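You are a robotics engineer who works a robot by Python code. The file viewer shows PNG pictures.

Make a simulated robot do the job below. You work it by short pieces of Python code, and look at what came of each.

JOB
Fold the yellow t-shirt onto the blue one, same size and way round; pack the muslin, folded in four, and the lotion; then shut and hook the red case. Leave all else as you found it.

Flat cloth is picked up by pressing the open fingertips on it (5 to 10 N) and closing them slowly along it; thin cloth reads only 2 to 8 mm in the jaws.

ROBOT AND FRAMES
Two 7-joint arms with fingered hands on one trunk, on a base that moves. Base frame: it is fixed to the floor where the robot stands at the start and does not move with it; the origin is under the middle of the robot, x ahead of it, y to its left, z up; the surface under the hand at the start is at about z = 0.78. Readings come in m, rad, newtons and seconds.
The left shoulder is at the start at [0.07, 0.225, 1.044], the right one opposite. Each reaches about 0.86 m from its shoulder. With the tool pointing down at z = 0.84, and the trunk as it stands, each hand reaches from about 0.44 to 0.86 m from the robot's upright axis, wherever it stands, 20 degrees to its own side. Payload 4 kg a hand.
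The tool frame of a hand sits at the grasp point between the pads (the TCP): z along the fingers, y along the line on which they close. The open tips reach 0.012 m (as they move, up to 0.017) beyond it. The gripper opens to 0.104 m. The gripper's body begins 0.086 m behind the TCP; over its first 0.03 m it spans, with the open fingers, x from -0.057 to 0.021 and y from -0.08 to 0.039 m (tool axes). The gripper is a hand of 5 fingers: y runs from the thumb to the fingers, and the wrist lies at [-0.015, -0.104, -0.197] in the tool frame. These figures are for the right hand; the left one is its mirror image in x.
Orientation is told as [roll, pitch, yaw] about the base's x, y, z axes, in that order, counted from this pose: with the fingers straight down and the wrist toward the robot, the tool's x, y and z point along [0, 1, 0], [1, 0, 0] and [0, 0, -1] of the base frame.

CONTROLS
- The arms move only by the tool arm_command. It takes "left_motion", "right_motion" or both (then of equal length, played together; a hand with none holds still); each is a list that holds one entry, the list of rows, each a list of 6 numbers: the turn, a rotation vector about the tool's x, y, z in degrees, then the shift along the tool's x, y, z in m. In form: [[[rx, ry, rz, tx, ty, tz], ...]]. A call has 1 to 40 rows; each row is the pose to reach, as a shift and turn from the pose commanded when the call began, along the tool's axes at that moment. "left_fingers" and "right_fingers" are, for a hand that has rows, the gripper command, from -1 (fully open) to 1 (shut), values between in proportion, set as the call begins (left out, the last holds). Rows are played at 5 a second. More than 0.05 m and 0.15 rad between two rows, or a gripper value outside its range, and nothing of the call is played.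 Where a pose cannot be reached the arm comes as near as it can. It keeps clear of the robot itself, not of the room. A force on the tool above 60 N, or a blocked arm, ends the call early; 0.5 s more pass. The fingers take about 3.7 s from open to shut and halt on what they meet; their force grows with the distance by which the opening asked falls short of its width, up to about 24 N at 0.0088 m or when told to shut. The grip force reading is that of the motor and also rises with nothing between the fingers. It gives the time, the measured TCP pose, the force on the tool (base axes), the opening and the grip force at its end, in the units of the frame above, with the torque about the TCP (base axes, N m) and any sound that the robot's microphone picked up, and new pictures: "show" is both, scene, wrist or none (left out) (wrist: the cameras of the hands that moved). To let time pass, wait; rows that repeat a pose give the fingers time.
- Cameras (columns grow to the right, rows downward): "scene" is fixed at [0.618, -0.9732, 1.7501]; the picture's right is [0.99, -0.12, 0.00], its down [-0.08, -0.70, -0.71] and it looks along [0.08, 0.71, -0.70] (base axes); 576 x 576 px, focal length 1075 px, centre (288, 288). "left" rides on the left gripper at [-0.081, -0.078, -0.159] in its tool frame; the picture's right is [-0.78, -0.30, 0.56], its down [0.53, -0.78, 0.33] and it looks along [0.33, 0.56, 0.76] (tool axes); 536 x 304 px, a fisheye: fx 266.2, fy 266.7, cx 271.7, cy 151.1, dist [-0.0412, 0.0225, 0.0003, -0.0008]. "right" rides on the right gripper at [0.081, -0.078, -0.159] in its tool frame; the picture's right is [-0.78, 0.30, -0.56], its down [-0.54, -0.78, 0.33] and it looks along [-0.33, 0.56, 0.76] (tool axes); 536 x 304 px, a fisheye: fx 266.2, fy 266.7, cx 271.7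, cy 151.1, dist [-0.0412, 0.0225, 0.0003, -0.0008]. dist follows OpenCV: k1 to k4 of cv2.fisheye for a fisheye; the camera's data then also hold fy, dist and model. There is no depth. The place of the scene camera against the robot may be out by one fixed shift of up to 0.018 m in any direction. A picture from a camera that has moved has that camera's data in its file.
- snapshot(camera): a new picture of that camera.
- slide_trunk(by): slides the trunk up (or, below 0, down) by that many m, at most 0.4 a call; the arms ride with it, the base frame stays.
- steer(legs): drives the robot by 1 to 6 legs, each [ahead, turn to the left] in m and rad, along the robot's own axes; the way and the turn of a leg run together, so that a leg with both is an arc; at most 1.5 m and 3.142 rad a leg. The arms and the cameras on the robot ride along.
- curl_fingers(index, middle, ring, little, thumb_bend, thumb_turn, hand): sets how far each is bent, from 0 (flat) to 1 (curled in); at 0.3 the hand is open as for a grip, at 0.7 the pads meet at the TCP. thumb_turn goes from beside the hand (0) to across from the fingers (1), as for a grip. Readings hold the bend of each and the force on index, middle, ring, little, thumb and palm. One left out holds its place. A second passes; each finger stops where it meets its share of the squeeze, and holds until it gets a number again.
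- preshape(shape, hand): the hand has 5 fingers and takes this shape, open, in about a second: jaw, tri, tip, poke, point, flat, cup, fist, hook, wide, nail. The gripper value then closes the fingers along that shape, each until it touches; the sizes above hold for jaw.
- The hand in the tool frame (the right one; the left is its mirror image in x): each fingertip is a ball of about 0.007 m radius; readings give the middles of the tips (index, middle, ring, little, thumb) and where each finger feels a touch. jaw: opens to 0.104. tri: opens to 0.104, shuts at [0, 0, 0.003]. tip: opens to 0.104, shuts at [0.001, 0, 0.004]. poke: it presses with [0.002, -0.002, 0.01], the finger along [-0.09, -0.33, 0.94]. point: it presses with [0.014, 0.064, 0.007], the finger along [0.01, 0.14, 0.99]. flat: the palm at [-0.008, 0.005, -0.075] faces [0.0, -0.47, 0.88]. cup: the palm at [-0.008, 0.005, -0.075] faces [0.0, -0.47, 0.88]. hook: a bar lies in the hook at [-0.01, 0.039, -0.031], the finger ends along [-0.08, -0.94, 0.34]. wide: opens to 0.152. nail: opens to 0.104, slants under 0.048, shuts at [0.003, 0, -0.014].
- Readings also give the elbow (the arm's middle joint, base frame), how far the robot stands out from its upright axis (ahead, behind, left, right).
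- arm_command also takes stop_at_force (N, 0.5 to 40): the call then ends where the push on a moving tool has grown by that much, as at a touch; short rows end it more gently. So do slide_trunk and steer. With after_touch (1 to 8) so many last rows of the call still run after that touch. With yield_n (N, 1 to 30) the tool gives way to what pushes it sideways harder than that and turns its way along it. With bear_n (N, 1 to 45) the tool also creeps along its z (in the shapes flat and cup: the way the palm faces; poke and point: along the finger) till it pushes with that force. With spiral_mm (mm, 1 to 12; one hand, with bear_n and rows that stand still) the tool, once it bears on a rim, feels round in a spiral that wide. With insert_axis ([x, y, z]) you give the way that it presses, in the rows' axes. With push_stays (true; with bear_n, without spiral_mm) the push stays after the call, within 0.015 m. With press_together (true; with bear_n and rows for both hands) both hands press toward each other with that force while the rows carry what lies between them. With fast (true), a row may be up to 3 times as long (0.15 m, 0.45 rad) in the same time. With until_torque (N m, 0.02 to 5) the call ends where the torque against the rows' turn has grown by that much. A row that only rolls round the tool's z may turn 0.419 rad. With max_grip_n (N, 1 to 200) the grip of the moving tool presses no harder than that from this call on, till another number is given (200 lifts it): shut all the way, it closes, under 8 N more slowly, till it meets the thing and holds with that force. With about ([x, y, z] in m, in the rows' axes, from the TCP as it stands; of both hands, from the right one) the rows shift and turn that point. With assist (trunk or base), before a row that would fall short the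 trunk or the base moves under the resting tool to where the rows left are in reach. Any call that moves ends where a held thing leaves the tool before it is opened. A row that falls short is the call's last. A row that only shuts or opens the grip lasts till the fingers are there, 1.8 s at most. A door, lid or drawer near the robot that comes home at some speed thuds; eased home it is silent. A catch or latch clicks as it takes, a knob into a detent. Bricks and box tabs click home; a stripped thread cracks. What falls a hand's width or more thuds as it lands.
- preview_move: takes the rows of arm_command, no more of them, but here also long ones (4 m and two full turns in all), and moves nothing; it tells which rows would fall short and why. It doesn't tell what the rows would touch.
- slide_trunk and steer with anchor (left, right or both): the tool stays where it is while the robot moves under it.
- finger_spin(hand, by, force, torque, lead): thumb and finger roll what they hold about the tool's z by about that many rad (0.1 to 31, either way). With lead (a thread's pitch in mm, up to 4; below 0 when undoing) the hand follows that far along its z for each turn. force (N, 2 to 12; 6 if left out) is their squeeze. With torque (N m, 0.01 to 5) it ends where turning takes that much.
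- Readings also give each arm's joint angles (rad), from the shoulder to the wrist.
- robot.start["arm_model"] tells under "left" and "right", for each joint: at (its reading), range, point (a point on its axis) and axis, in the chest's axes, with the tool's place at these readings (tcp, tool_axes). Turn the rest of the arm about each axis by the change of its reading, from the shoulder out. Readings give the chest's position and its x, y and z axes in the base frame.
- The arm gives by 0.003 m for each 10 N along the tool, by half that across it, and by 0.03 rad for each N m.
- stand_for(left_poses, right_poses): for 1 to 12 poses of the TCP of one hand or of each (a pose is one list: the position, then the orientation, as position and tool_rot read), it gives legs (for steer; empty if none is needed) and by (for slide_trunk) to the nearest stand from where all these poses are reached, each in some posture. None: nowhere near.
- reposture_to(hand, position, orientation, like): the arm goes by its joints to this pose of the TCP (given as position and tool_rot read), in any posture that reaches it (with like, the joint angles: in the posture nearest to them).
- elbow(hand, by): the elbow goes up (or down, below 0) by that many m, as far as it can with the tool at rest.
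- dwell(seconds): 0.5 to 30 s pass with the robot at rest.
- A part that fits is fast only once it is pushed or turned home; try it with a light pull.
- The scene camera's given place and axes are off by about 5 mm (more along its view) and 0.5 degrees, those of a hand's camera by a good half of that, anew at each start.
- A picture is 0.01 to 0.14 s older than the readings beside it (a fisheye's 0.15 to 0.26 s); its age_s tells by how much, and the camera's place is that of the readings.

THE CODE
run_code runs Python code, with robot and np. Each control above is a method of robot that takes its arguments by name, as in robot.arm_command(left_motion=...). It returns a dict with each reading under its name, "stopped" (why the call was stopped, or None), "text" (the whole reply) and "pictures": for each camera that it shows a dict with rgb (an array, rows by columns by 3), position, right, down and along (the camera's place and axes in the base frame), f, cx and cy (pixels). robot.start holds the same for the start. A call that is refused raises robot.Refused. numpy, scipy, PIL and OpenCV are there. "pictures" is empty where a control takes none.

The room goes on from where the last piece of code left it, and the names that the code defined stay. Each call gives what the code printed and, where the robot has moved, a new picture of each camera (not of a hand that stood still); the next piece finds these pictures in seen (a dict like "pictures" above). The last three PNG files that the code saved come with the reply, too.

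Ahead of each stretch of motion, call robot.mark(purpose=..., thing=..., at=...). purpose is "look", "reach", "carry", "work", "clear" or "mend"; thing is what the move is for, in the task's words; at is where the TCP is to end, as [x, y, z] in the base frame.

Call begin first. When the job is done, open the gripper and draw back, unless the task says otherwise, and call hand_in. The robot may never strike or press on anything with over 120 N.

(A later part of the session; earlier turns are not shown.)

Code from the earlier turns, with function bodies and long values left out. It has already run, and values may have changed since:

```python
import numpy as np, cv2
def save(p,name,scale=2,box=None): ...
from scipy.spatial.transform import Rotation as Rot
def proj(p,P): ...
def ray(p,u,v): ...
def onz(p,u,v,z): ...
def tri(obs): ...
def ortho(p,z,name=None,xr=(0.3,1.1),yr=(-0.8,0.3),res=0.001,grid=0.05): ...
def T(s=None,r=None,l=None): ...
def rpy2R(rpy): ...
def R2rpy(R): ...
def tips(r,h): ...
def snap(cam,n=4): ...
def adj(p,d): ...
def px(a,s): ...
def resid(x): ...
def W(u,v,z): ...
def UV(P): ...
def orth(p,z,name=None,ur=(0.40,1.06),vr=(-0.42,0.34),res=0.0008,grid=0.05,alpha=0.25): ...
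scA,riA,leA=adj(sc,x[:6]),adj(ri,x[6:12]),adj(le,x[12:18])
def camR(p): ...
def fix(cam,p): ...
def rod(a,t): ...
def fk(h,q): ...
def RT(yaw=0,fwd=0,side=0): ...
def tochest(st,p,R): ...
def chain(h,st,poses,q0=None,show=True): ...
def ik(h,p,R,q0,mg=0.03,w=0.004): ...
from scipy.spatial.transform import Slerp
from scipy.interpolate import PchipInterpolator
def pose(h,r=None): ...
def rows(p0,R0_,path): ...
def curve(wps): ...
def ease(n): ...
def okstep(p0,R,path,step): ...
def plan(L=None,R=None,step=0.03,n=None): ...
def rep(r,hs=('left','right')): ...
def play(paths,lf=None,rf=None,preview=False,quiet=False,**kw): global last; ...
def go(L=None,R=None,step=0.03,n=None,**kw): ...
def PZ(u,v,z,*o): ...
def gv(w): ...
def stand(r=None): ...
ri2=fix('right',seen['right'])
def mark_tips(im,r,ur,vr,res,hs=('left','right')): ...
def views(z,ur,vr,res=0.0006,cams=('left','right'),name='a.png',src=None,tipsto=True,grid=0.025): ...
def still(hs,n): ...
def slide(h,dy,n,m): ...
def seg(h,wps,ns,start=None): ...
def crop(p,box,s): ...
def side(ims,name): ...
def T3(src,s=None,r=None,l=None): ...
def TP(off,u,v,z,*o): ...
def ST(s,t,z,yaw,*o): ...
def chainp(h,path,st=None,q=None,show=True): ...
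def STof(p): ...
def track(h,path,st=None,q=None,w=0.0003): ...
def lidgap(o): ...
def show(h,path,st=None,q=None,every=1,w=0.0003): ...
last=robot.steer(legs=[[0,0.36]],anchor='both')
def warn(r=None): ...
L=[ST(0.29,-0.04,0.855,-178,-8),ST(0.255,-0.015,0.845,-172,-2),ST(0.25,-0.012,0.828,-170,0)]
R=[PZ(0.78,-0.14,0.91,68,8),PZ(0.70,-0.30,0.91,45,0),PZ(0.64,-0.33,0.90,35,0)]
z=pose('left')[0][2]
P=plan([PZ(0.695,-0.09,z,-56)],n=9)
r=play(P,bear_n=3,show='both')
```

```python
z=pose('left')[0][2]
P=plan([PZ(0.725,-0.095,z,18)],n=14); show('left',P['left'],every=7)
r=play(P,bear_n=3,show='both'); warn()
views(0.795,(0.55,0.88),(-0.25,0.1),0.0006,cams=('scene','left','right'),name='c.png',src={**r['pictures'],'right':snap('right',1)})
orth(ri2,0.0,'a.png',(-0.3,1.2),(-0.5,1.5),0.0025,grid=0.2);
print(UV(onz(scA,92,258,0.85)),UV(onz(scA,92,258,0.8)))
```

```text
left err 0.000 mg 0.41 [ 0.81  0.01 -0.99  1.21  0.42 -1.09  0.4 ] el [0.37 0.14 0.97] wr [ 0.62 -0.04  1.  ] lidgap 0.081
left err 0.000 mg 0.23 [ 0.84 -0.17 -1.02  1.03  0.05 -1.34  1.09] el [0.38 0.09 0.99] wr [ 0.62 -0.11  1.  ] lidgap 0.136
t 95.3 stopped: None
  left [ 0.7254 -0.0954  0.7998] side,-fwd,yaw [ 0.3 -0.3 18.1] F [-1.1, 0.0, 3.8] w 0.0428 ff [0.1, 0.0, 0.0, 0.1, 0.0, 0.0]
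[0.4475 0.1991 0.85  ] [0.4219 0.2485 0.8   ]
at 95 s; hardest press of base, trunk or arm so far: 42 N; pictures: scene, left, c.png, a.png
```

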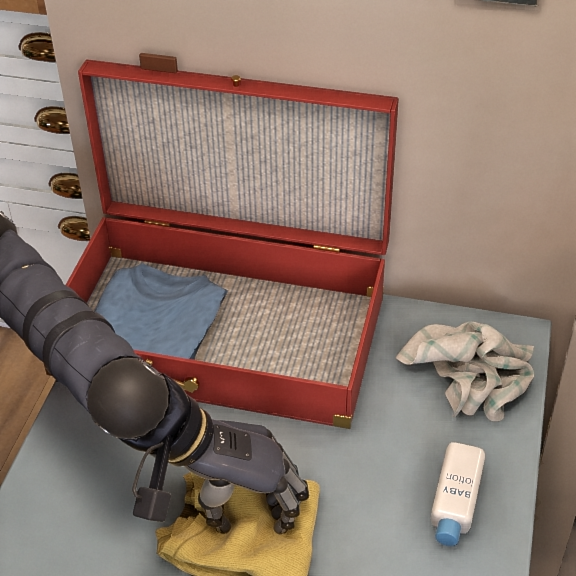

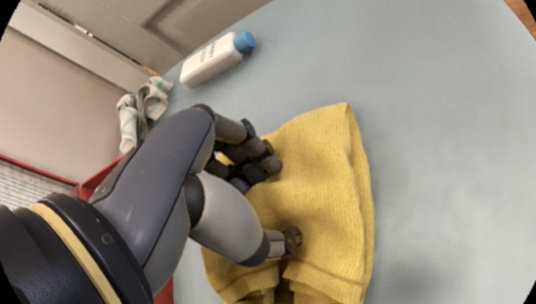

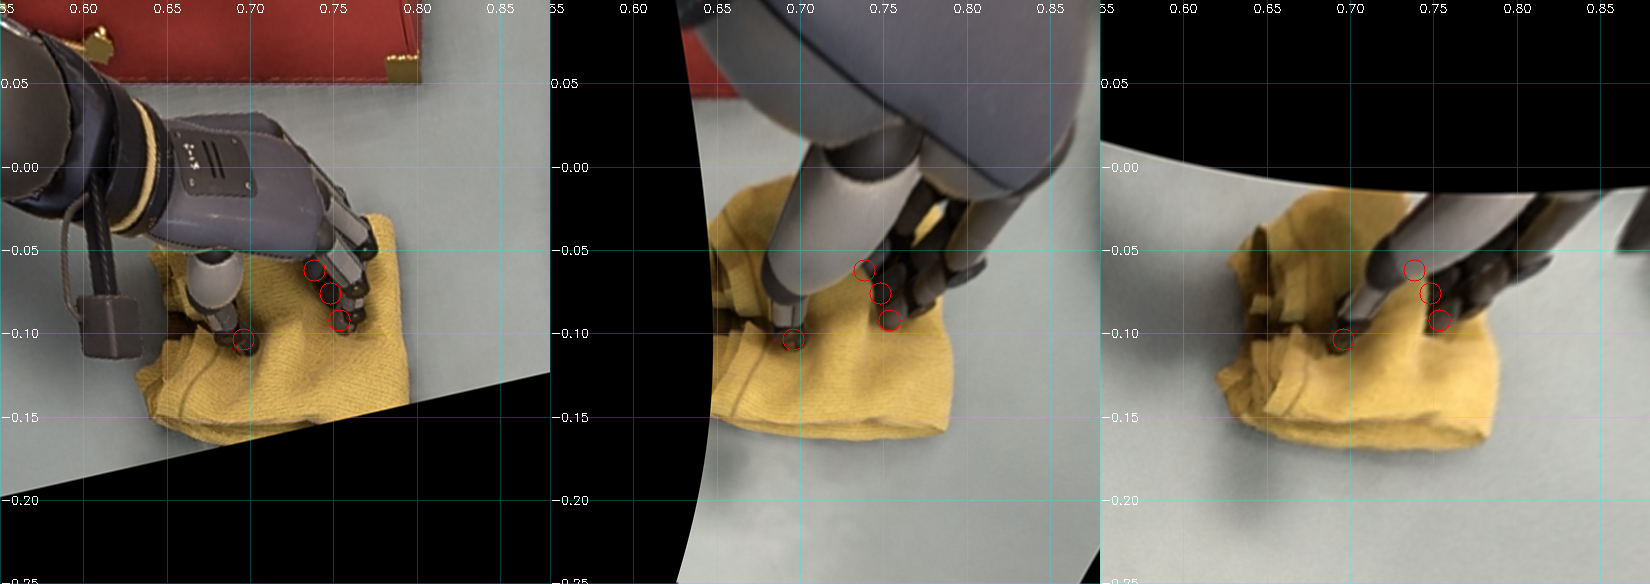

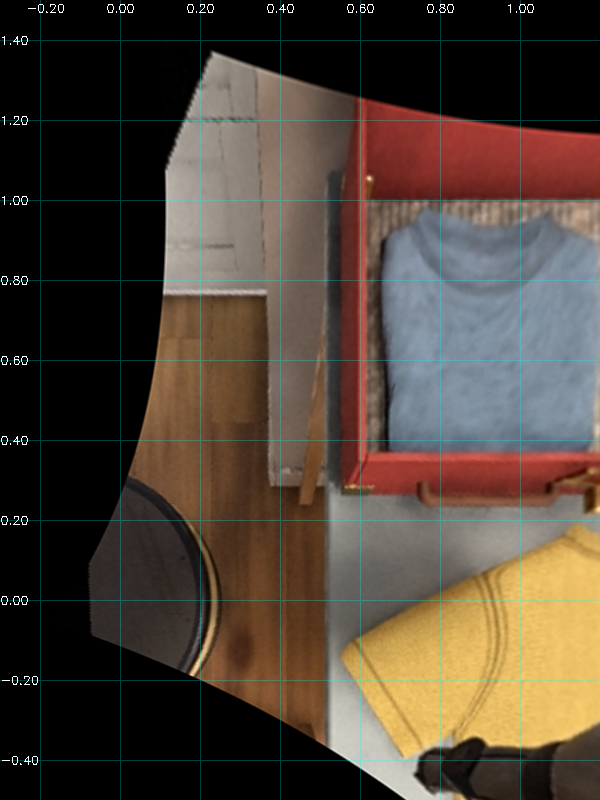

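```python
print(last['text'])
cur={c:fix(c,snap(c,3)) for c in ('scene','left','right')}
side([crop(cur['scene'],(130,450,340,576),4),crop(cur['right'],(90,0,260,110),4)],'a.png'); save(cur['left'],'b.png',4,(170,80,420,304))
```

```text
clock: 95.3
left_position: [0.649, -0.3377, 0.7998]
left_tool_rot: [0.005, -0.005, -0.033]
left_contact_force: [-1.1, 0.0, 3.8]
left_moment: [0.13, -0.23, -0.16]
left_grip_width: 0.0428
left_grip_force: 0.3
left_shape: jaw
left_bend: [0.54, 0.55, 0.58, 0.58, 0.53, 1.0]
left_finger forces: [0.1, 0.0, 0.0, 0.1, 0.0, 0.0]
left_fingertips: [[-0.0059, 0.0282, 0.004], [0.0111, 0.0275, 0.0031], [0.0273, 0.0229, -0.0006], [0.0431, 0.024, -0.012], [0.0013, -0.0301, 0.0023]]
left_joint angles: [0.778, -0.202, -0.911, 1.052, -0.061, -1.349, 1.026]
left_elbow: [0.378, -0.059, 0.975]
right_position: [0.4879, -0.5277, 0.8988]
right_tool_rot: [0.007, -0.003, 0.265]
right_contact_force: [0.7, 0.5, 0.2]
right_moment: [-0.09, 0.05, 0.0]
right_grip_width: 0.0387
right_grip_force: 0.1
right_shape: jaw
right_bend: [0.54, 0.54, 0.55, 0.55, 0.55, 1.0]
right_finger forces: [0.0, 0.0, 0.0, 0.1, 0.0, 0.1]
right_fingertips: [[0.0059, 0.0263, 0.0043], [-0.0107, 0.0275, 0.0037], [-0.0267, 0.0275, 0.0001], [-0.0427, 0.0296, -0.0123], [0.0002, -0.0279, 0.0036]]
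right_joint angles: [1.011, 1.372, -1.281, 2.072, 1.103, -0.782, 0.421]
right_elbow: [0.123, -0.717, 1.154]
left joints allow a turn about the tool's z of: [1.745, 0.0]
trunk travel left (down, up): [-0.689, 0.251]
robot x, y, heading: [0.0548, -0.156, -0.138]
stands out: [0.68, 0.27, 0.31, 0.62]
chest position: [0.0568, -0.1575, 1.1938]
chest axes: [[0.99, -0.1412, 0.0005], [0.1412, 0.99, 0.0001], [-0.0005, 0.0, 1.0]]
hardest press of base, trunk or arm so far: 42 N
at 95 s; hardest press of base, trunk or arm so far: 42 N; pictures: a.png, b.png
```

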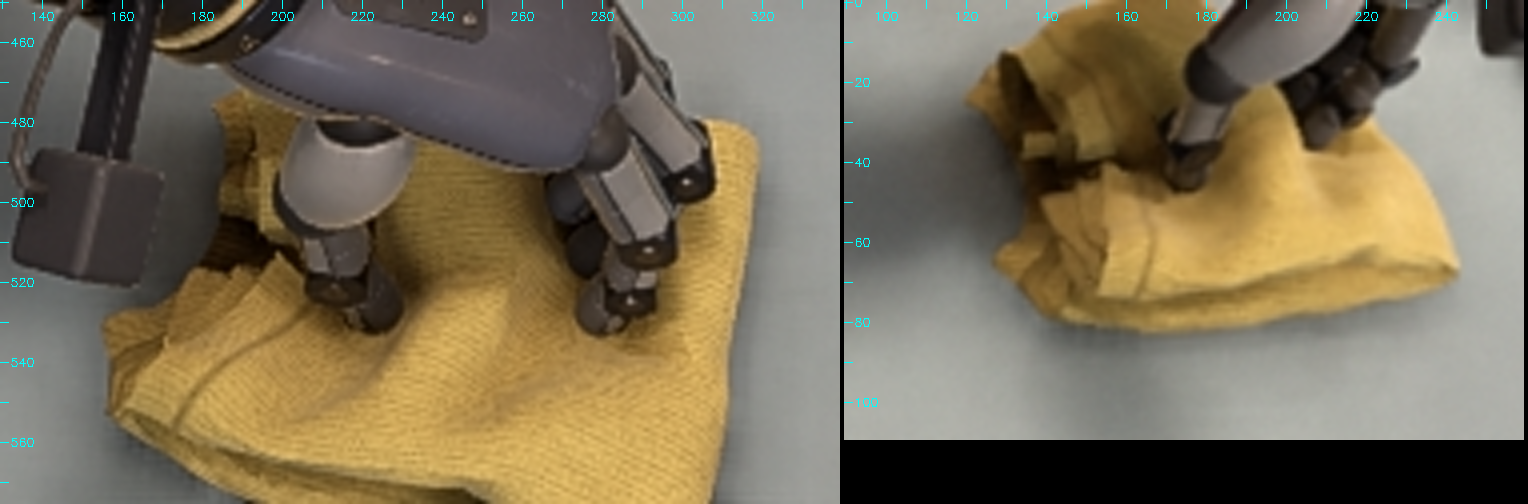

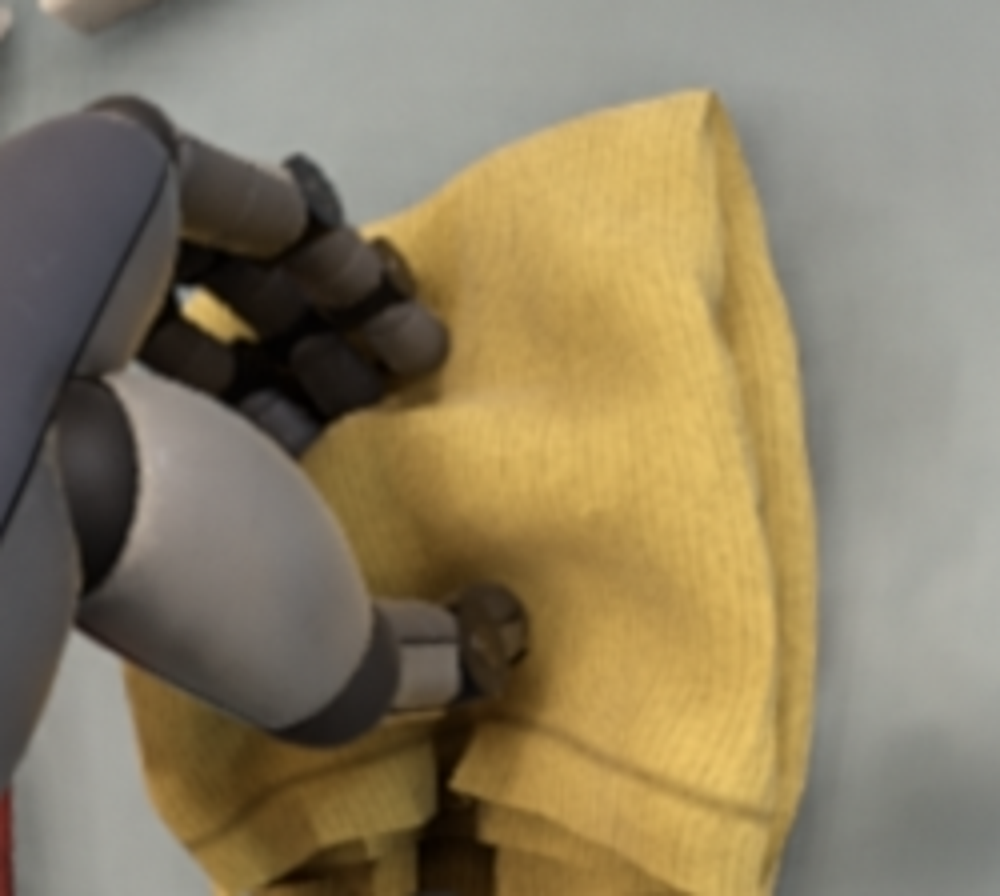

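```python
def lidgap(o):
    _,_,_,sh,el,wr=o; P=np.vstack([np.linspace(sh,el,8),np.linspace(el,wr,12)])
    d1=np.hypot(np.maximum(0.43-P[:,0],0),np.maximum(0.277-P[:,1],0)); d2=np.hypot(np.maximum(0.365-P[:,0],0),np.maximum(0.29-P[:,1],0))
    return float(min(d1.min(),d2.min())-0.055)
robot.mark(purpose='mend',thing='folded yellow t-shirt: smooth the ruck',at=pose('left')[0].tolist())
r=play(still(('left',),6),lf=gv(0.074),show='both'); warn()
side([crop(r['pictures']['scene'],(130,450,340,576),4),crop(snap('right',2),(90,0,260,110),4)],'a.png')
L=[PZ(0.72,-0.09,0.86,15),PZ(0.60,0.0,0.93,10,10),PZ(0.42,0.13,0.95,20,25),PZ(0.30,0.26,0.90,45,35)]
P=plan(L,step=0.035); play(P,preview=True); show('left',P['left'],every=2);
```

```text
t 98.7 stopped: None
  left [ 0.7256 -0.0959  0.8012] side,-fwd,yaw [ 0.2 -0.3 18.2] F [0.5, -0.2, 0.7] w 0.0582 ff [0.0, 0.1, 0.0, 0.0, 0.0, 0.1]
left hand would fall short: row 11, 12, 13, 14, 15, 16, 17, 18, 19 (row 11: joint 4 at its end (1 is at the shoulder); short by 0.03 m and 0.035 rad; the last pose is in reach with the trunk moved by 0.05 m; with assist the robot looks for a place from which the rows are in reach)
left fingertips at the last pose, as now bent (base frame): [[0.402, 0.15, 0.916], [0.399, 0.166, 0.919], [0.385, 0.178, 0.919], [0.374, 0.19, 0.93], [0.347, 0.131, 0.877]]
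left err 0.000 mg 0.22 [ 0.83 -0.18 -0.91  1.16  0.01 -1.44  0.97] el [0.38 0.09 0.99] wr [ 0.62 -0.11  1.04] lidgap 0.141
left err 0.000 mg 0.31 [ 0.83 -0.09 -0.92  1.37  0.05 -1.54  0.95] el [0.38 0.11 0.98] wr [ 0.59 -0.09  1.08] lidgap 0.115
left err 0.000 mg 0.32 [ 0.75  0.1  -0.93  1.77  0.06 -1.68  0.94] el [0.35 0.17 0.96] wr [ 0.52 -0.05  1.1 ] lidgap 0.063
left err 0.000 mg 0.24 [ 0.64  0.31 -0.93  2.15  0.02 -1.77  0.96] el [0.3  0.23 0.95] wr [0.44 0.   1.11] lidgap 0.029
left err 0.000 mg 0.06 [ 0.5   0.5  -0.95  2.46 -0.14 -1.85  1.02] el [0.25 0.28 0.94] wr [0.35 0.04 1.1 ] lidgap 0.060
left err 0.062 mg 0.03 [ 1.59  0.51 -2.25  2.48  0.25 -1.91  2.25] el [0.38 0.31 1.19] wr [0.32 0.04 1.06] lidgap -0.055
left err 0.086 mg 0.03 [ 0.55  0.86 -1.65  2.48 -0.74 -1.98  1.65] el [0.19 0.36 1.  ] wr [0.25 0.06 0.99] lidgap 0.102
left err 0.073 mg 0.03 [ 0.34  1.06 -1.7   2.48 -0.99 -1.98  1.85] el [0.12 0.39 1.02] wr [0.18 0.09 0.96] lidgap 0.162
left err 0.052 mg 0.03 [ 0.16  1.19 -1.61  2.48 -1.04 -1.98  2.  ] el [0.08 0.4  1.06] wr [0.15 0.12 0.95] lidgap 0.191
at 99 s; hardest press of base, trunk or arm so far: 42 N; pictures: scene, left, a.png
```

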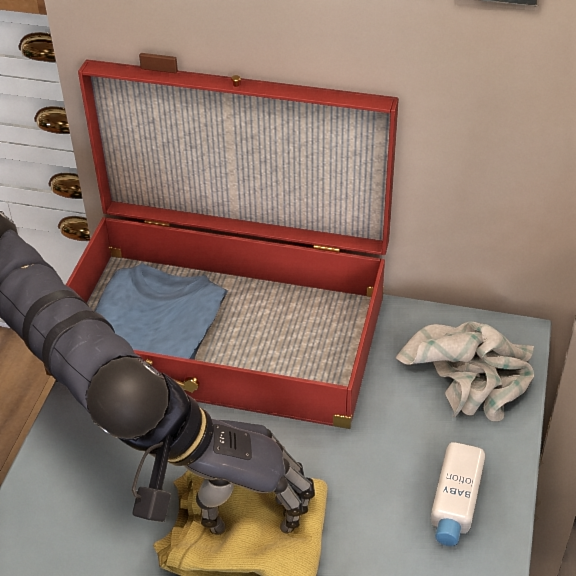

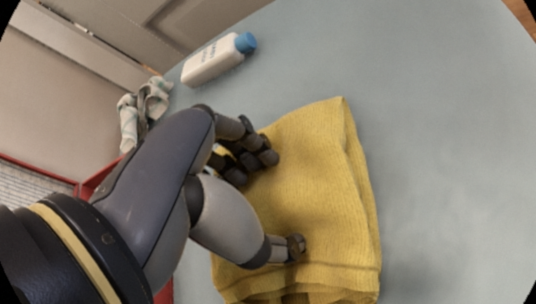

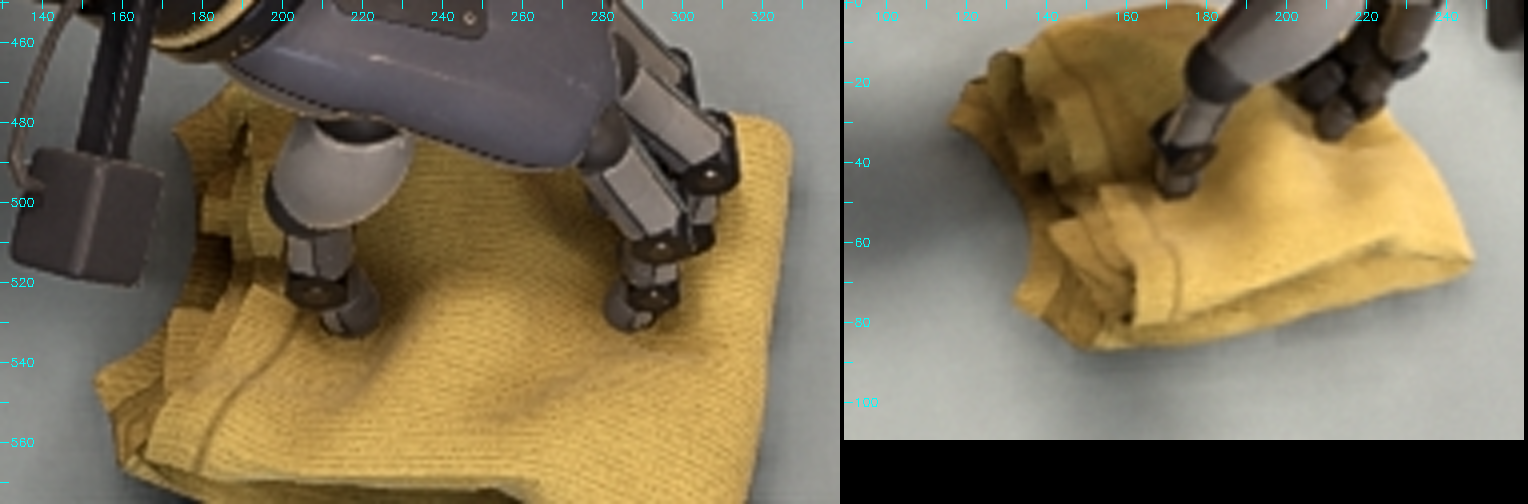

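```python
s0=stand()
Lp=[PZ(0.72,-0.09,0.85,15),PZ(0.56,-0.03,0.89,10,0),PZ(0.40,0.01,0.87,5,0),PZ(0.345,0.03,0.83,5,0)]
Rp=[PZ(0.655,-0.10,0.85,8),PZ(0.655,-0.10,0.80,8),PZ(0.70,-0.10,0.92,8),PZ(0.68,-0.08,1.03,30,10),PZ(0.58,0.0,1.05,75,15),PZ(0.53,0.09,1.03,90,15),PZ(0.53,0.10,0.96,90,15),PZ(0.53,0.18,0.90,90,15),PZ(0.53,0.23,0.83,90,15)]
for hd,zc in ((30,1.19),(30,1.27),(22,1.27)):
    st=(s0[0],s0[1],hd,zc); print('stand',st)
    f,_=curve([pose('left')]+Lp); T_=track('left',[f(t) for t in np.linspace(0,1,12)],st); print(' left',[(round(o[0],3),round(o[1],2),round(lidgap(o),2)) for o in T_[1::2]])
    f,_=curve([pose('right')]+Rp); T_=track('right',[f(t) for t in np.linspace(0,1,30)],st,w=0.001); print(' right',[(round(o[0],3),round(o[1],2)) for o in T_[2::3]],T_[-1][2].round(2),T_[-1][4])
```

```text
stand (np.float64(0.1049), np.float64(-0.1278), 30, 1.19)
 left [(np.float64(0.026), np.float64(0.03), 0.11), (np.float64(0.0), np.float64(0.14), 0.07), (np.float64(0.0), np.float64(0.4), 0.0), (np.float64(0.0), np.float64(0.45), 0.01), (np.float64(0.0), np.float64(0.2), 0.04), (np.float64(0.0), np.float64(0.07), 0.09)]
Traceback (most recent call last):
  File "code43", line 8, in <module>
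    f,_=curve([pose('right')]+Rp); T_=track('right',[f(t) for t in np.linspace(0,1,30)],st,w=0.001); print(' right',[(round(o[0],3),round(o[1],2)) for o in T_[2::3]],T_[-1][2].round(2),T_[-1][4])
                                                     ~^^^
  File "code8", line 22, in <lambda>
    return (lambda t:(fp(np.clip(t,0,1)),fr(np.clip(t,0,1)).as_matrix())),d.sum()
                                         ~~^^^^^^^^^^^^^^^^
ValueError: Interpolation times must be within the range [0.0, 0.9999999999999998], both inclusive.
at 99 s; hardest press of base, trunk or arm so far: 42 N; pictures: none, as the robot has not moved
```

```python
def curve(wps):
    P=np.array([w[0] for w in wps]); Rs=Rot.from_matrix([w[1] for w in wps])
    d=np.maximum(np.linalg.norm(np.diff(P,axis=0),axis=1),0.3*(Rs[:-1].inv()*Rs[1:]).magnitude())+1e-5
    s=np.r_[0,np.cumsum(d)]/d.sum(); s[-1]=1.0; fp=PchipInterpolator(s,P); fr=Slerp(s,Rs)
    return (lambda t:(fp(np.clip(t,0,1)),fr(np.clip(t,0,1)).as_matrix())),d.sum()
def summ(h,wps,st=None,q=None,n=24,every=3,w=0.0005,start=None):
    f,_=curve([start or pose(h)]+list(wps)); T_=track(h,[f(t) for t in np.linspace(0,1,n)],st,q,w)
    print(' ',h,' '.join('(e%.3f m%.2f g%.2f)'%(o[0],o[1],lidgap(o)) for o in T_[every-1::every]),'| q',T_[-1][2].round(2),'el',T_[-1][4].round(2)); return T_[-1][2]
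for hd,zc in ((12,1.194),(12,1.27),(22,1.27),(30,1.27)):
    st=(s0[0],s0[1],hd,zc); print('stand',st)
    summ('left',Lp,st,n=16,every=2); summ('right',Rp,st,n=30,w=0.001)
```

```text
stand (np.float64(0.1049), np.float64(-0.1278), 12, 1.194)
  left (e0.000 m0.24 g0.14) (e0.000 m0.35 g0.10) (e0.000 m0.32 g0.06) (e0.000 m0.21 g0.02) (e0.000 m0.15 g0.01) (e0.000 m0.11 g0.03) (e0.020 m0.03 g-0.02) (e0.031 m0.03 g-0.03) | q [ 1.37  0.35 -2.38  2.48  0.25 -1.69  2.29] el [0.4  0.27 1.12]
  right (e0.000 m0.45 g0.49) (e0.000 m0.60 g0.37) (e0.000 m0.65 g0.35) (e0.000 m0.58 g0.36) (e0.000 m0.55 g0.39) (e0.000 m0.50 g0.40) (e0.000 m0.53 g0.37) (e0.000 m0.70 g0.28) (e0.000 m0.58 g0.22) (e0.000 m0.31 g0.14) | q [ 1.02 -0.1  -1.44  1.14  1.2  -0.61 -0.26] el [ 0.48 -0.22  1.03]
stand (np.float64(0.1049), np.float64(-0.1278), 12, 1.27)
  left (e0.000 m0.22 g0.15) (e0.000 m0.34 g0.12) (e0.000 m0.50 g0.07) (e0.000 m0.40 g0.05) (e0.000 m0.36 g0.06) (e0.000 m0.25 g0.09) (e0.000 m0.13 g0.12) (e0.000 m0.14 g0.16) | q [ 0.13  0.75 -1.31  2.37 -0.31 -1.47  1.29] el [0.12 0.32 1.02]
  right (e0.000 m0.56 g0.49) (e0.000 m0.72 g0.37) (e0.000 m0.78 g0.35) (e0.000 m0.64 g0.36) (e0.000 m0.56 g0.39) (e0.000 m0.51 g0.40) (e0.000 m0.54 g0.37) (e0.000 m0.74 g0.28) (e0.000 m0.55 g0.22) (e0.000 m0.23 g0.14) | q [ 0.88 -0.17 -1.39  0.91  1.29 -0.53 -0.55] el [ 0.45 -0.21  1.07]
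stand (np.float64(0.1049), np.float64(-0.1278), 22, 1.27)
  left (e0.003 m0.03 g0.15) (e0.000 m0.18 g0.10) (e0.000 m0.39 g0.04) (e0.000 m0.56 g-0.00) (e0.000 m0.50 g0.01) (e0.000 m0.36 g0.03) (e0.000 m0.22 g0.07) (e0.000 m0.21 g0.12) | q [ 0.71  0.63 -1.84  2.31 -0.11 -1.5   1.54] el [0.18 0.34 1.06]
  right (e0.000 m0.43 g0.49) (e0.000 m0.60 g0.37) (e0.000 m0.75 g0.35) (e0.000 m0.62 g0.36) (e0.000 m0.41 g0.39) (e0.000 m0.36 g0.40) (e0.000 m0.39 g0.37) (e0.000 m0.57 g0.28) (e0.000 m0.78 g0.22) (e0.000 m0.48 g0.14) | q [ 0.87  0.08 -1.38  1.15  1.08 -0.5  -0.25] el [ 0.49 -0.22  1.06]
stand (np.float64(0.1049), np.float64(-0.1278), 30, 1.27)
  left (e0.042 m0.03 g0.13) (e0.011 m0.03 g0.12) (e0.000 m0.22 g0.07) (e0.000 m0.42 g0.03) (e0.000 m0.55 g0.04) (e0.000 m0.45 g0.06) (e0.000 m0.30 g0.10) (e0.000 m0.27 g0.14) | q [ 0.75  0.53 -1.83  2.25 -0.04 -1.44  1.44] el [0.15 0.33 1.05]
  right (e0.000 m0.35 g0.49) (e0.000 m0.50 g0.37) (e0.000 m0.66 g0.35) (e0.000 m0.50 g0.36) (e0.000 m0.30 g0.39) (e0.000 m0.25 g0.40) (e0.000 m0.28 g0.37) (e0.000 m0.45 g0.28) (e0.000 m0.74 g0.22) (e0.000 m0.67 g0.14) | q [ 0.84  0.27 -1.35  1.32  0.92 -0.5  -0.04] el [ 0.52 -0.23  1.06]
at 99 s; hardest press of base, trunk or arm so far: 42 N; pictures: none, as the robot has not moved
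```

```python
robot.mark(purpose='clear',thing='folded yellow t-shirt',at=W(0.345,0.02,0.84).tolist())
last=robot.slide_trunk(by=0.08); rep(last); warn()
L=[PZ(0.56,-0.04,0.895,10,0),PZ(0.40,0.0,0.88,5,0),PZ(0.345,0.02,0.845,5,0)]
R=[PZ(0.66,-0.31,0.96,30),PZ(0.67,-0.22,0.92,15),PZ(0.665,-0.115,0.875,5)]
P=plan(L,R,step=0.03); play(P,preview=True); show('left',P['left'],every=3)
for i in range(0,len(P['left']),2):
    cl=P['left'][i][0]+P['left'][i][1]@np.array([-0.081,-0.078,-0.159]); cr=P['right'][i][0]+P['right'][i][1]@np.array([0.081,-0.078,-0.159])
    print(i,UV(P['left'][i][0]),UV(P['right'][i][0]),round(np.linalg.norm(cl-cr),3),round(np.linalg.norm(cl-P['right'][i][0]),3),round(np.linalg.norm(cr-P['left'][i][0]),3))
```

```text
t 100.3 stopped: None
  left [ 0.7259 -0.0959  0.8796] side,-fwd,yaw [ 0.2 -0.2 18.2] F [0.5, 1.0, 0.9] w 0.0725 ff [0.1, 0.1, 0.0, 0.1, 0.0, 0.0]
  right [ 0.6399 -0.3293  0.9776] side,-fwd,yaw [ 0.4 -0.2 35.2] F [0.8, -0.1, 0.1] w 0.0387 ff [0.0, 0.0, 0.1, 0.0, 0.0, 0.1]
every row is in reach
left fingertips at the last pose, as now bent (base frame): [[0.372, -0.117, 0.841], [0.376, -0.1, 0.841], [0.381, -0.085, 0.845], [0.386, -0.07, 0.858], [0.288, -0.088, 0.842]]
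right fingertips at the last pose, as now bent (base frame): [[0.614, -0.337, 0.872], [0.609, -0.353, 0.872], [0.605, -0.369, 0.876], [0.603, -0.385, 0.888], [0.559, -0.328, 0.873]]
left err 0.000 mg 0.36 [ 0.67 -0.04 -0.96  1.42 -0.03 -1.49  1.01] el [0.34 0.12 1.02] wr [ 0.56 -0.09  1.09] lidgap 0.114
left err 0.000 mg 0.38 [ 0.51  0.18 -1.01  1.87 -0.01 -1.63  0.99] el [0.28 0.18 0.99] wr [ 0.46 -0.05  1.09] lidgap 0.079
left err 0.000 mg 0.28 [ 0.31  0.4  -1.09  2.24 -0.09 -1.68  1.04] el [0.2  0.24 0.98] wr [ 0.35 -0.01  1.09] lidgap 0.110
left err 0.000 mg 0.11 [ 0.12  0.6  -1.17  2.4  -0.25 -1.6   1.11] el [0.13 0.28 0.99] wr [0.27 0.01 1.07] lidgap 0.156
0 [ 0.711  -0.0903  0.8823] [ 0.6469 -0.3241  0.9722] 0.188 0.15 0.37
2 [ 0.6659 -0.0739  0.8889] [ 0.6619 -0.3064  0.9574] 0.135 0.169 0.323
4 [ 0.6039 -0.0533  0.894 ] [ 0.6691 -0.273   0.9409] 0.095 0.208 0.274
6 [ 0.5318 -0.0324  0.8945] [ 0.6699 -0.2282  0.9235] 0.119 0.262 0.238
8 [ 0.4571 -0.0151  0.8888] [ 0.6701 -0.1868  0.9055] 0.19 0.325 0.239
10 [0.3964 0.0011 0.8792] [ 0.6685 -0.1505  0.89  ] 0.254 0.379 0.263
12 [0.3573 0.0151 0.8553] [ 0.6661 -0.1239  0.8787] 0.295 0.406 0.296
at 100 s; hardest press of base, trunk or arm so far: 42 N; pictures: scene, right, left
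```

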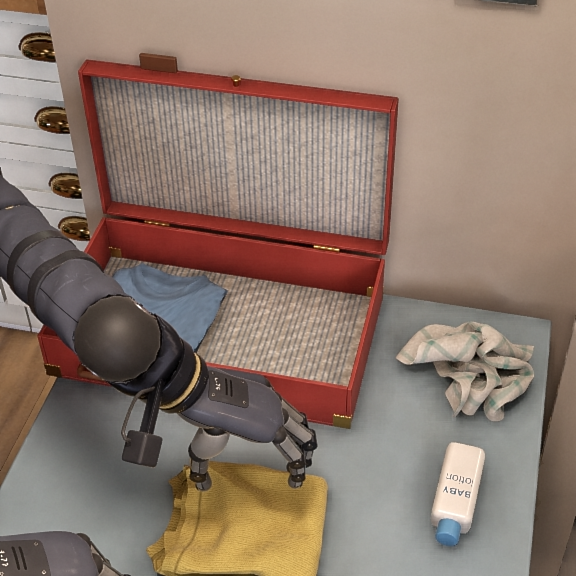

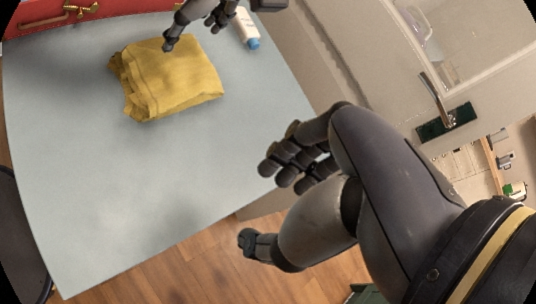

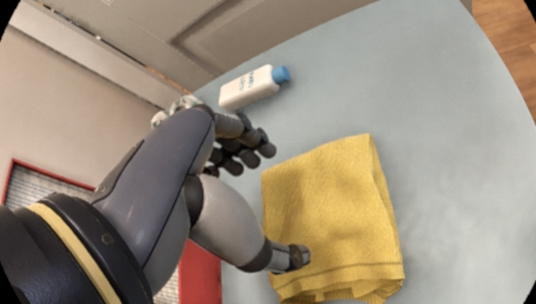

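```python
n=len(P['left']); PR=plan(None,R,n=n-1)['right']
P2={'left':P['left']+[P['left'][-1]]*(len(PR)+3-n),'right':[pose('right')]*3+PR}
robot.mark(purpose='reach',thing='folded yellow t-shirt, collar end',at=W(0.665,-0.095,0.80).tolist())
r=play(P2,lf=gv(0.04),rf=gv(0.05),show='both'); warn(); print(UV(last['left_elbow']))
cur={c:fix(c,snap(c,3)) for c in ('scene','left','right')}
side([crop(cur['scene'],(130,440,340,576),4)],'a.png'); save(cur['right'],'b.png',2.5)
side([mark_tips(orth(cur[c],0.785,None,(0.58,0.84),(-0.2,0.02),0.0004,grid=0.02,alpha=0.15),last,(0.58,0.84),(-0.2,0.02),0.0004,('right',)) for c in ('scene','right')],'c.png')
```

```text
t 104.1 stopped: None
  left [0.3447 0.0201 0.8449] side,-fwd,yaw [-0.2 -0.4  4.9] F [-0.6, 1.0, -1.3] w 0.0406 ff [0.1, 0.0, 0.0, 0.0, 0.1, 0.0]
  right [ 0.6649 -0.1146  0.876 ] side,-fwd,yaw [0.  0.1 4.8] F [-0.2, 0.0, -0.2] w 0.048 ff [0.0, 0.0, 0.0, 0.1, 0.1, 0.0]
[0.1377 0.3204 1.021 ]
at 104 s; hardest press of base, trunk or arm so far: 42 N; pictures: scene, right, left, a.png, b.png, c.png
```

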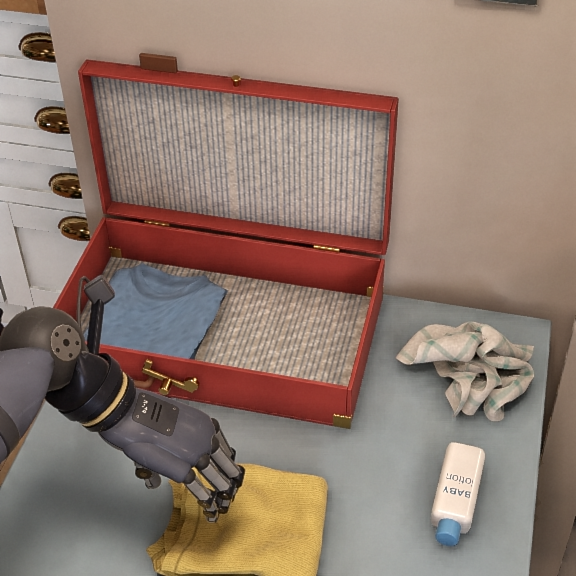

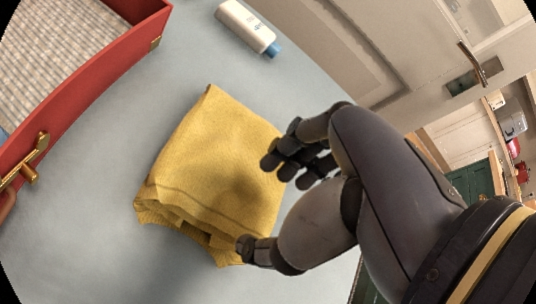

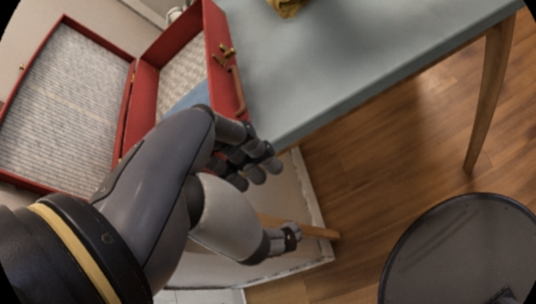

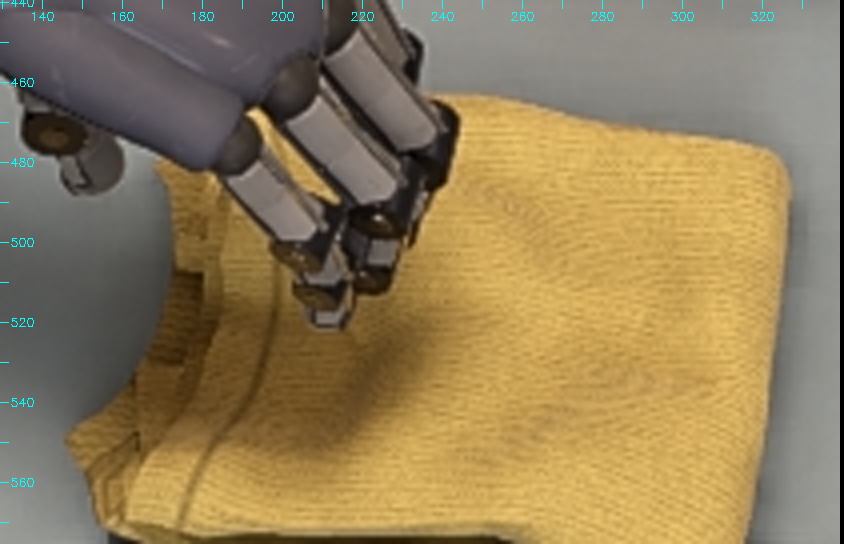

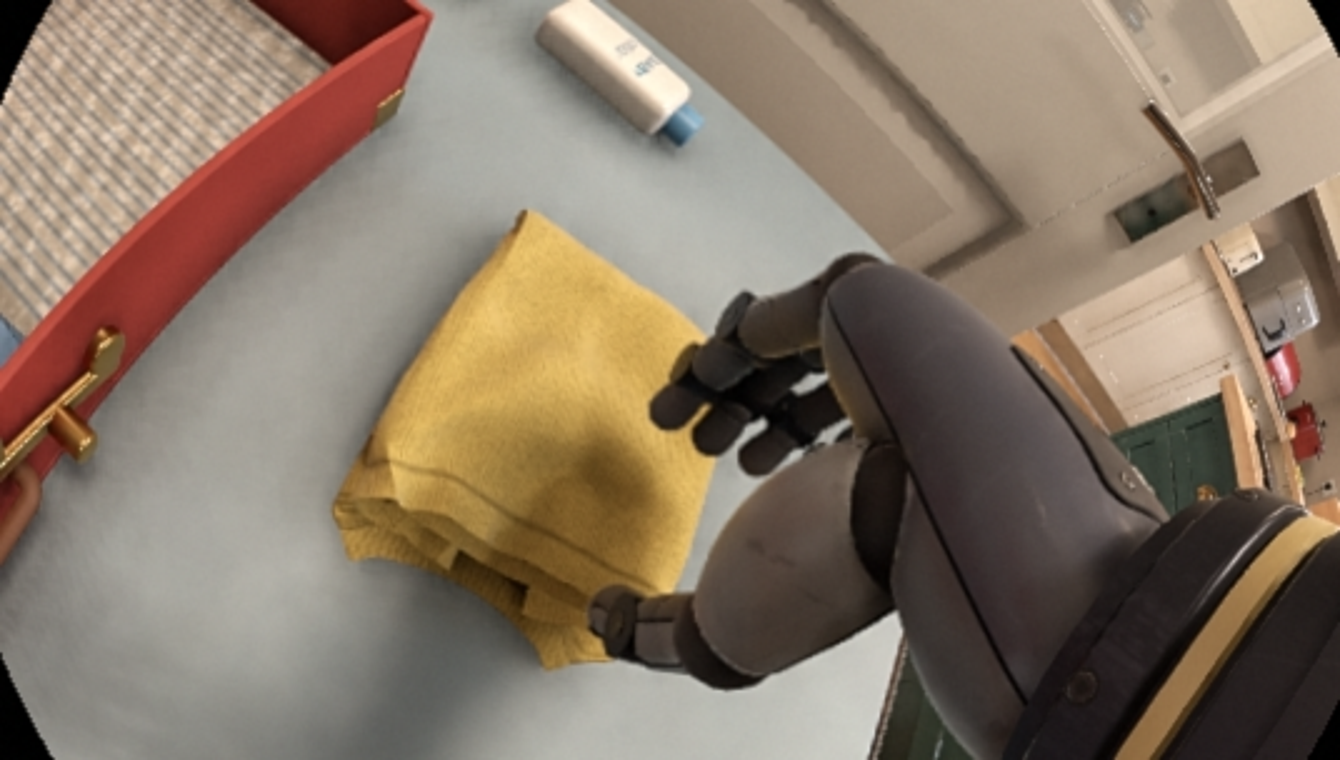

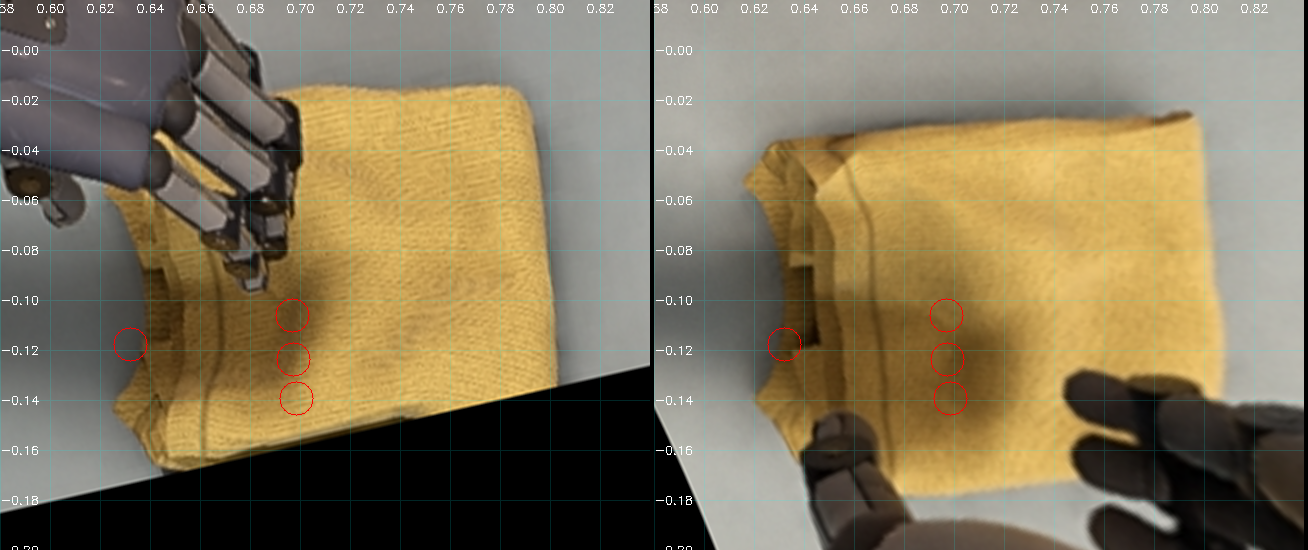

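```python
go(None,[PZ(0.666,-0.099,0.835,3,6),PZ(0.6665,-0.098,0.803,3,8)],step=0.018,rf=gv(0.039))
r=play(still(('right',),5),bear_n=8); print(UV(tips(last,'right')))
robot.mark(purpose='carry',thing='folded yellow t-shirt onto the blue one',at=W(0.53,0.215,0.83).tolist())
r=play(still(('right',),10),rf=1,bear_n=8,show='both'); print(r['right_grip_force'],r['right_fingertips'])
side([crop(r['pictures']['scene'],(130,440,340,576),4)],'a.png'); save(r['pictures']['right'],'b.png',4,(130,90,400,304))
```

```text
t 105.5 stopped: None
  right [ 0.6669 -0.0985  0.8022] side,-fwd,yaw [ 0.1 -7.9  3. ] F [0.6, 0.8, 1.0] w 0.0389 ff [0.0, 0.1, 0.1, 0.0, 0.0, 0.0]
t 107.0 stopped: None
  right [ 0.668  -0.0985  0.795 ] side,-fwd,yaw [ 0.1 -8.   2.9] F [0.1, 0.2, 5.2] w 0.0389 ff [0.0, 0.0, 0.0, 0.0, 0.0, 0.0]
[[ 0.6951 -0.0907  0.7946]
 [ 0.6963 -0.1078  0.7948]
 [ 0.6955 -0.1246  0.799 ]
 [ 0.6973 -0.1405  0.8111]
 [ 0.6406 -0.0994  0.788 ]]
t 111.0 stopped: None
  right [ 0.6694 -0.0981  0.795 ] side,-fwd,yaw [ 0.2 -8.4  2.8] F [-1.0, -0.5, 8.6] w 0.001 ff [0.0, 0.0, 0.0, 0.1, 0.0, 0.1]
23.5 [[0.0063, 0.0124, 0.005], [-0.0107, 0.0139, 0.0031], [-0.0272, 0.0064, 0.0], [-0.0419, 0.0074, -0.0125], [-0.0008, -0.002, 0.0026]]
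at 111 s; hardest press of base, trunk or arm so far: 42 N; pictures: scene, right, a.png, b.png
```

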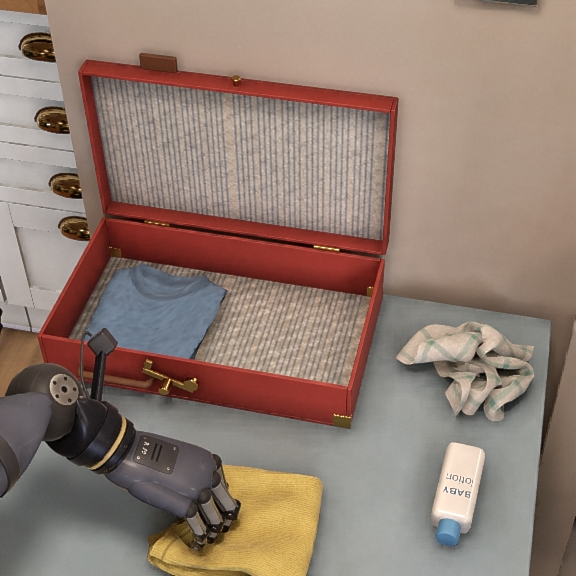

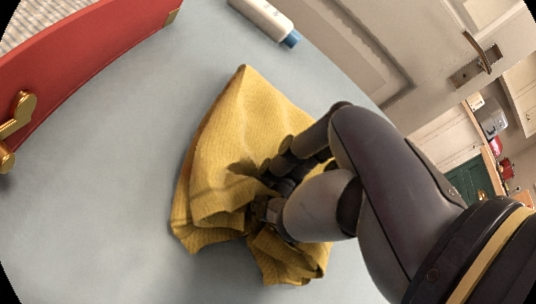

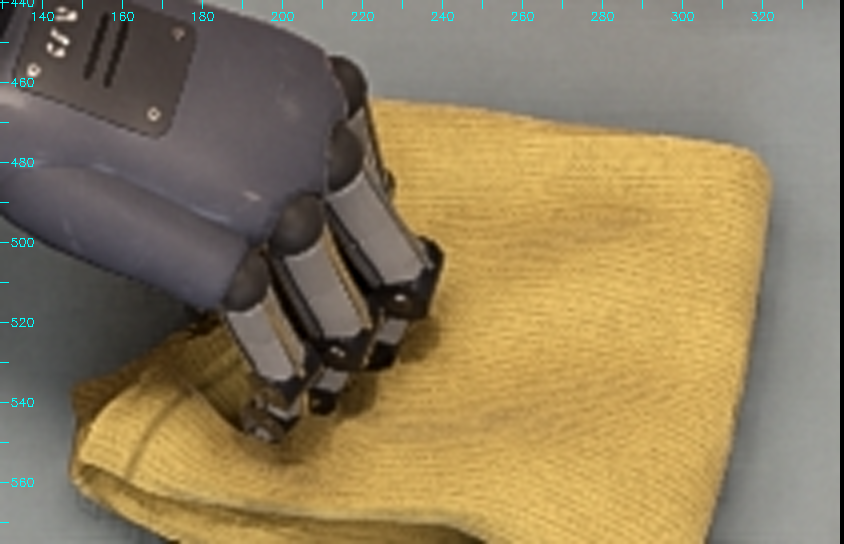

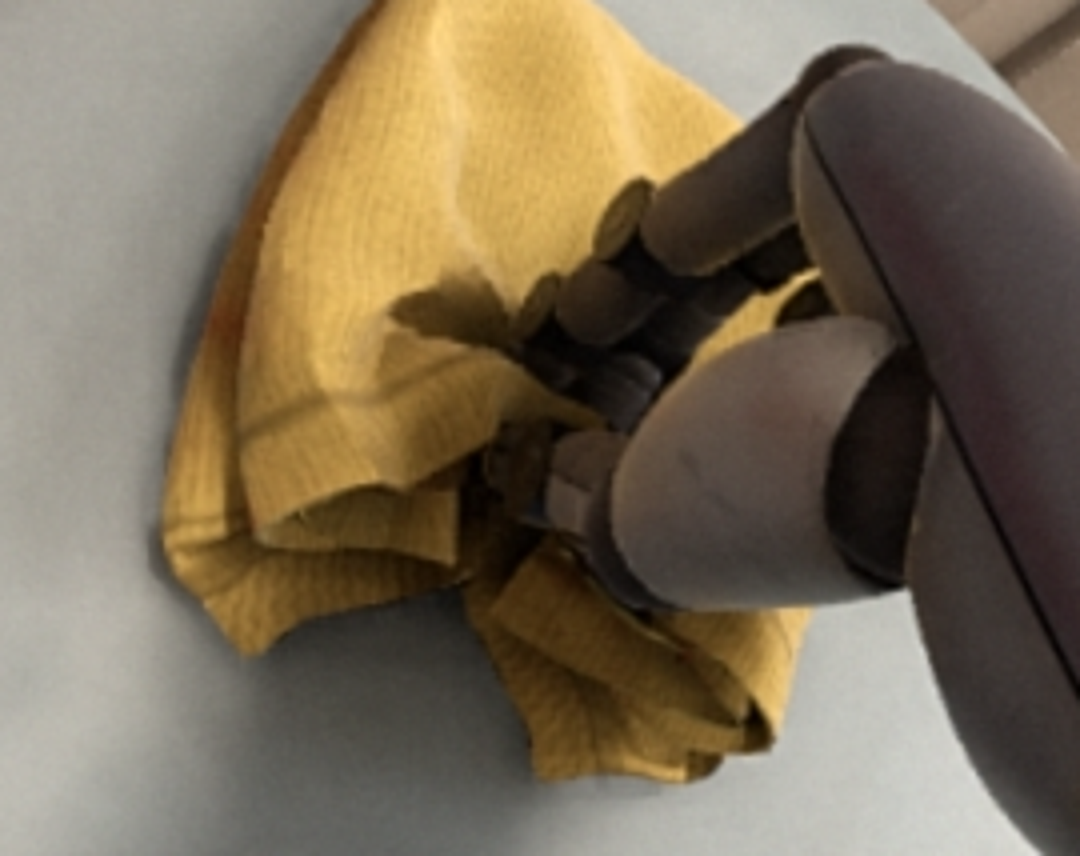

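```python
r=go(None,[PZ(0.672,-0.098,0.82,3,9),PZ(0.68,-0.098,0.843,3,12)],step=0.01,show='both')
side([crop(r['pictures']['scene'],(130,420,340,576),4),crop(snap('left',2),(220,0,340,80),5)],'a.png'); save(r['pictures']['right'],'b.png',4,(130,70,400,304))
```

```text
t 112.5 stopped: None
  right [ 0.6795 -0.0985  0.8388] side,-fwd,yaw [ -0.  -11.4   2.9] F [-0.7, 0.8, -0.7] w 0.001 ff [0.1, 0.1, 0.0, 0.0, 0.0, 0.0]
at 113 s; hardest press of base, trunk or arm so far: 42 N; pictures: scene, right, a.png, b.png
```

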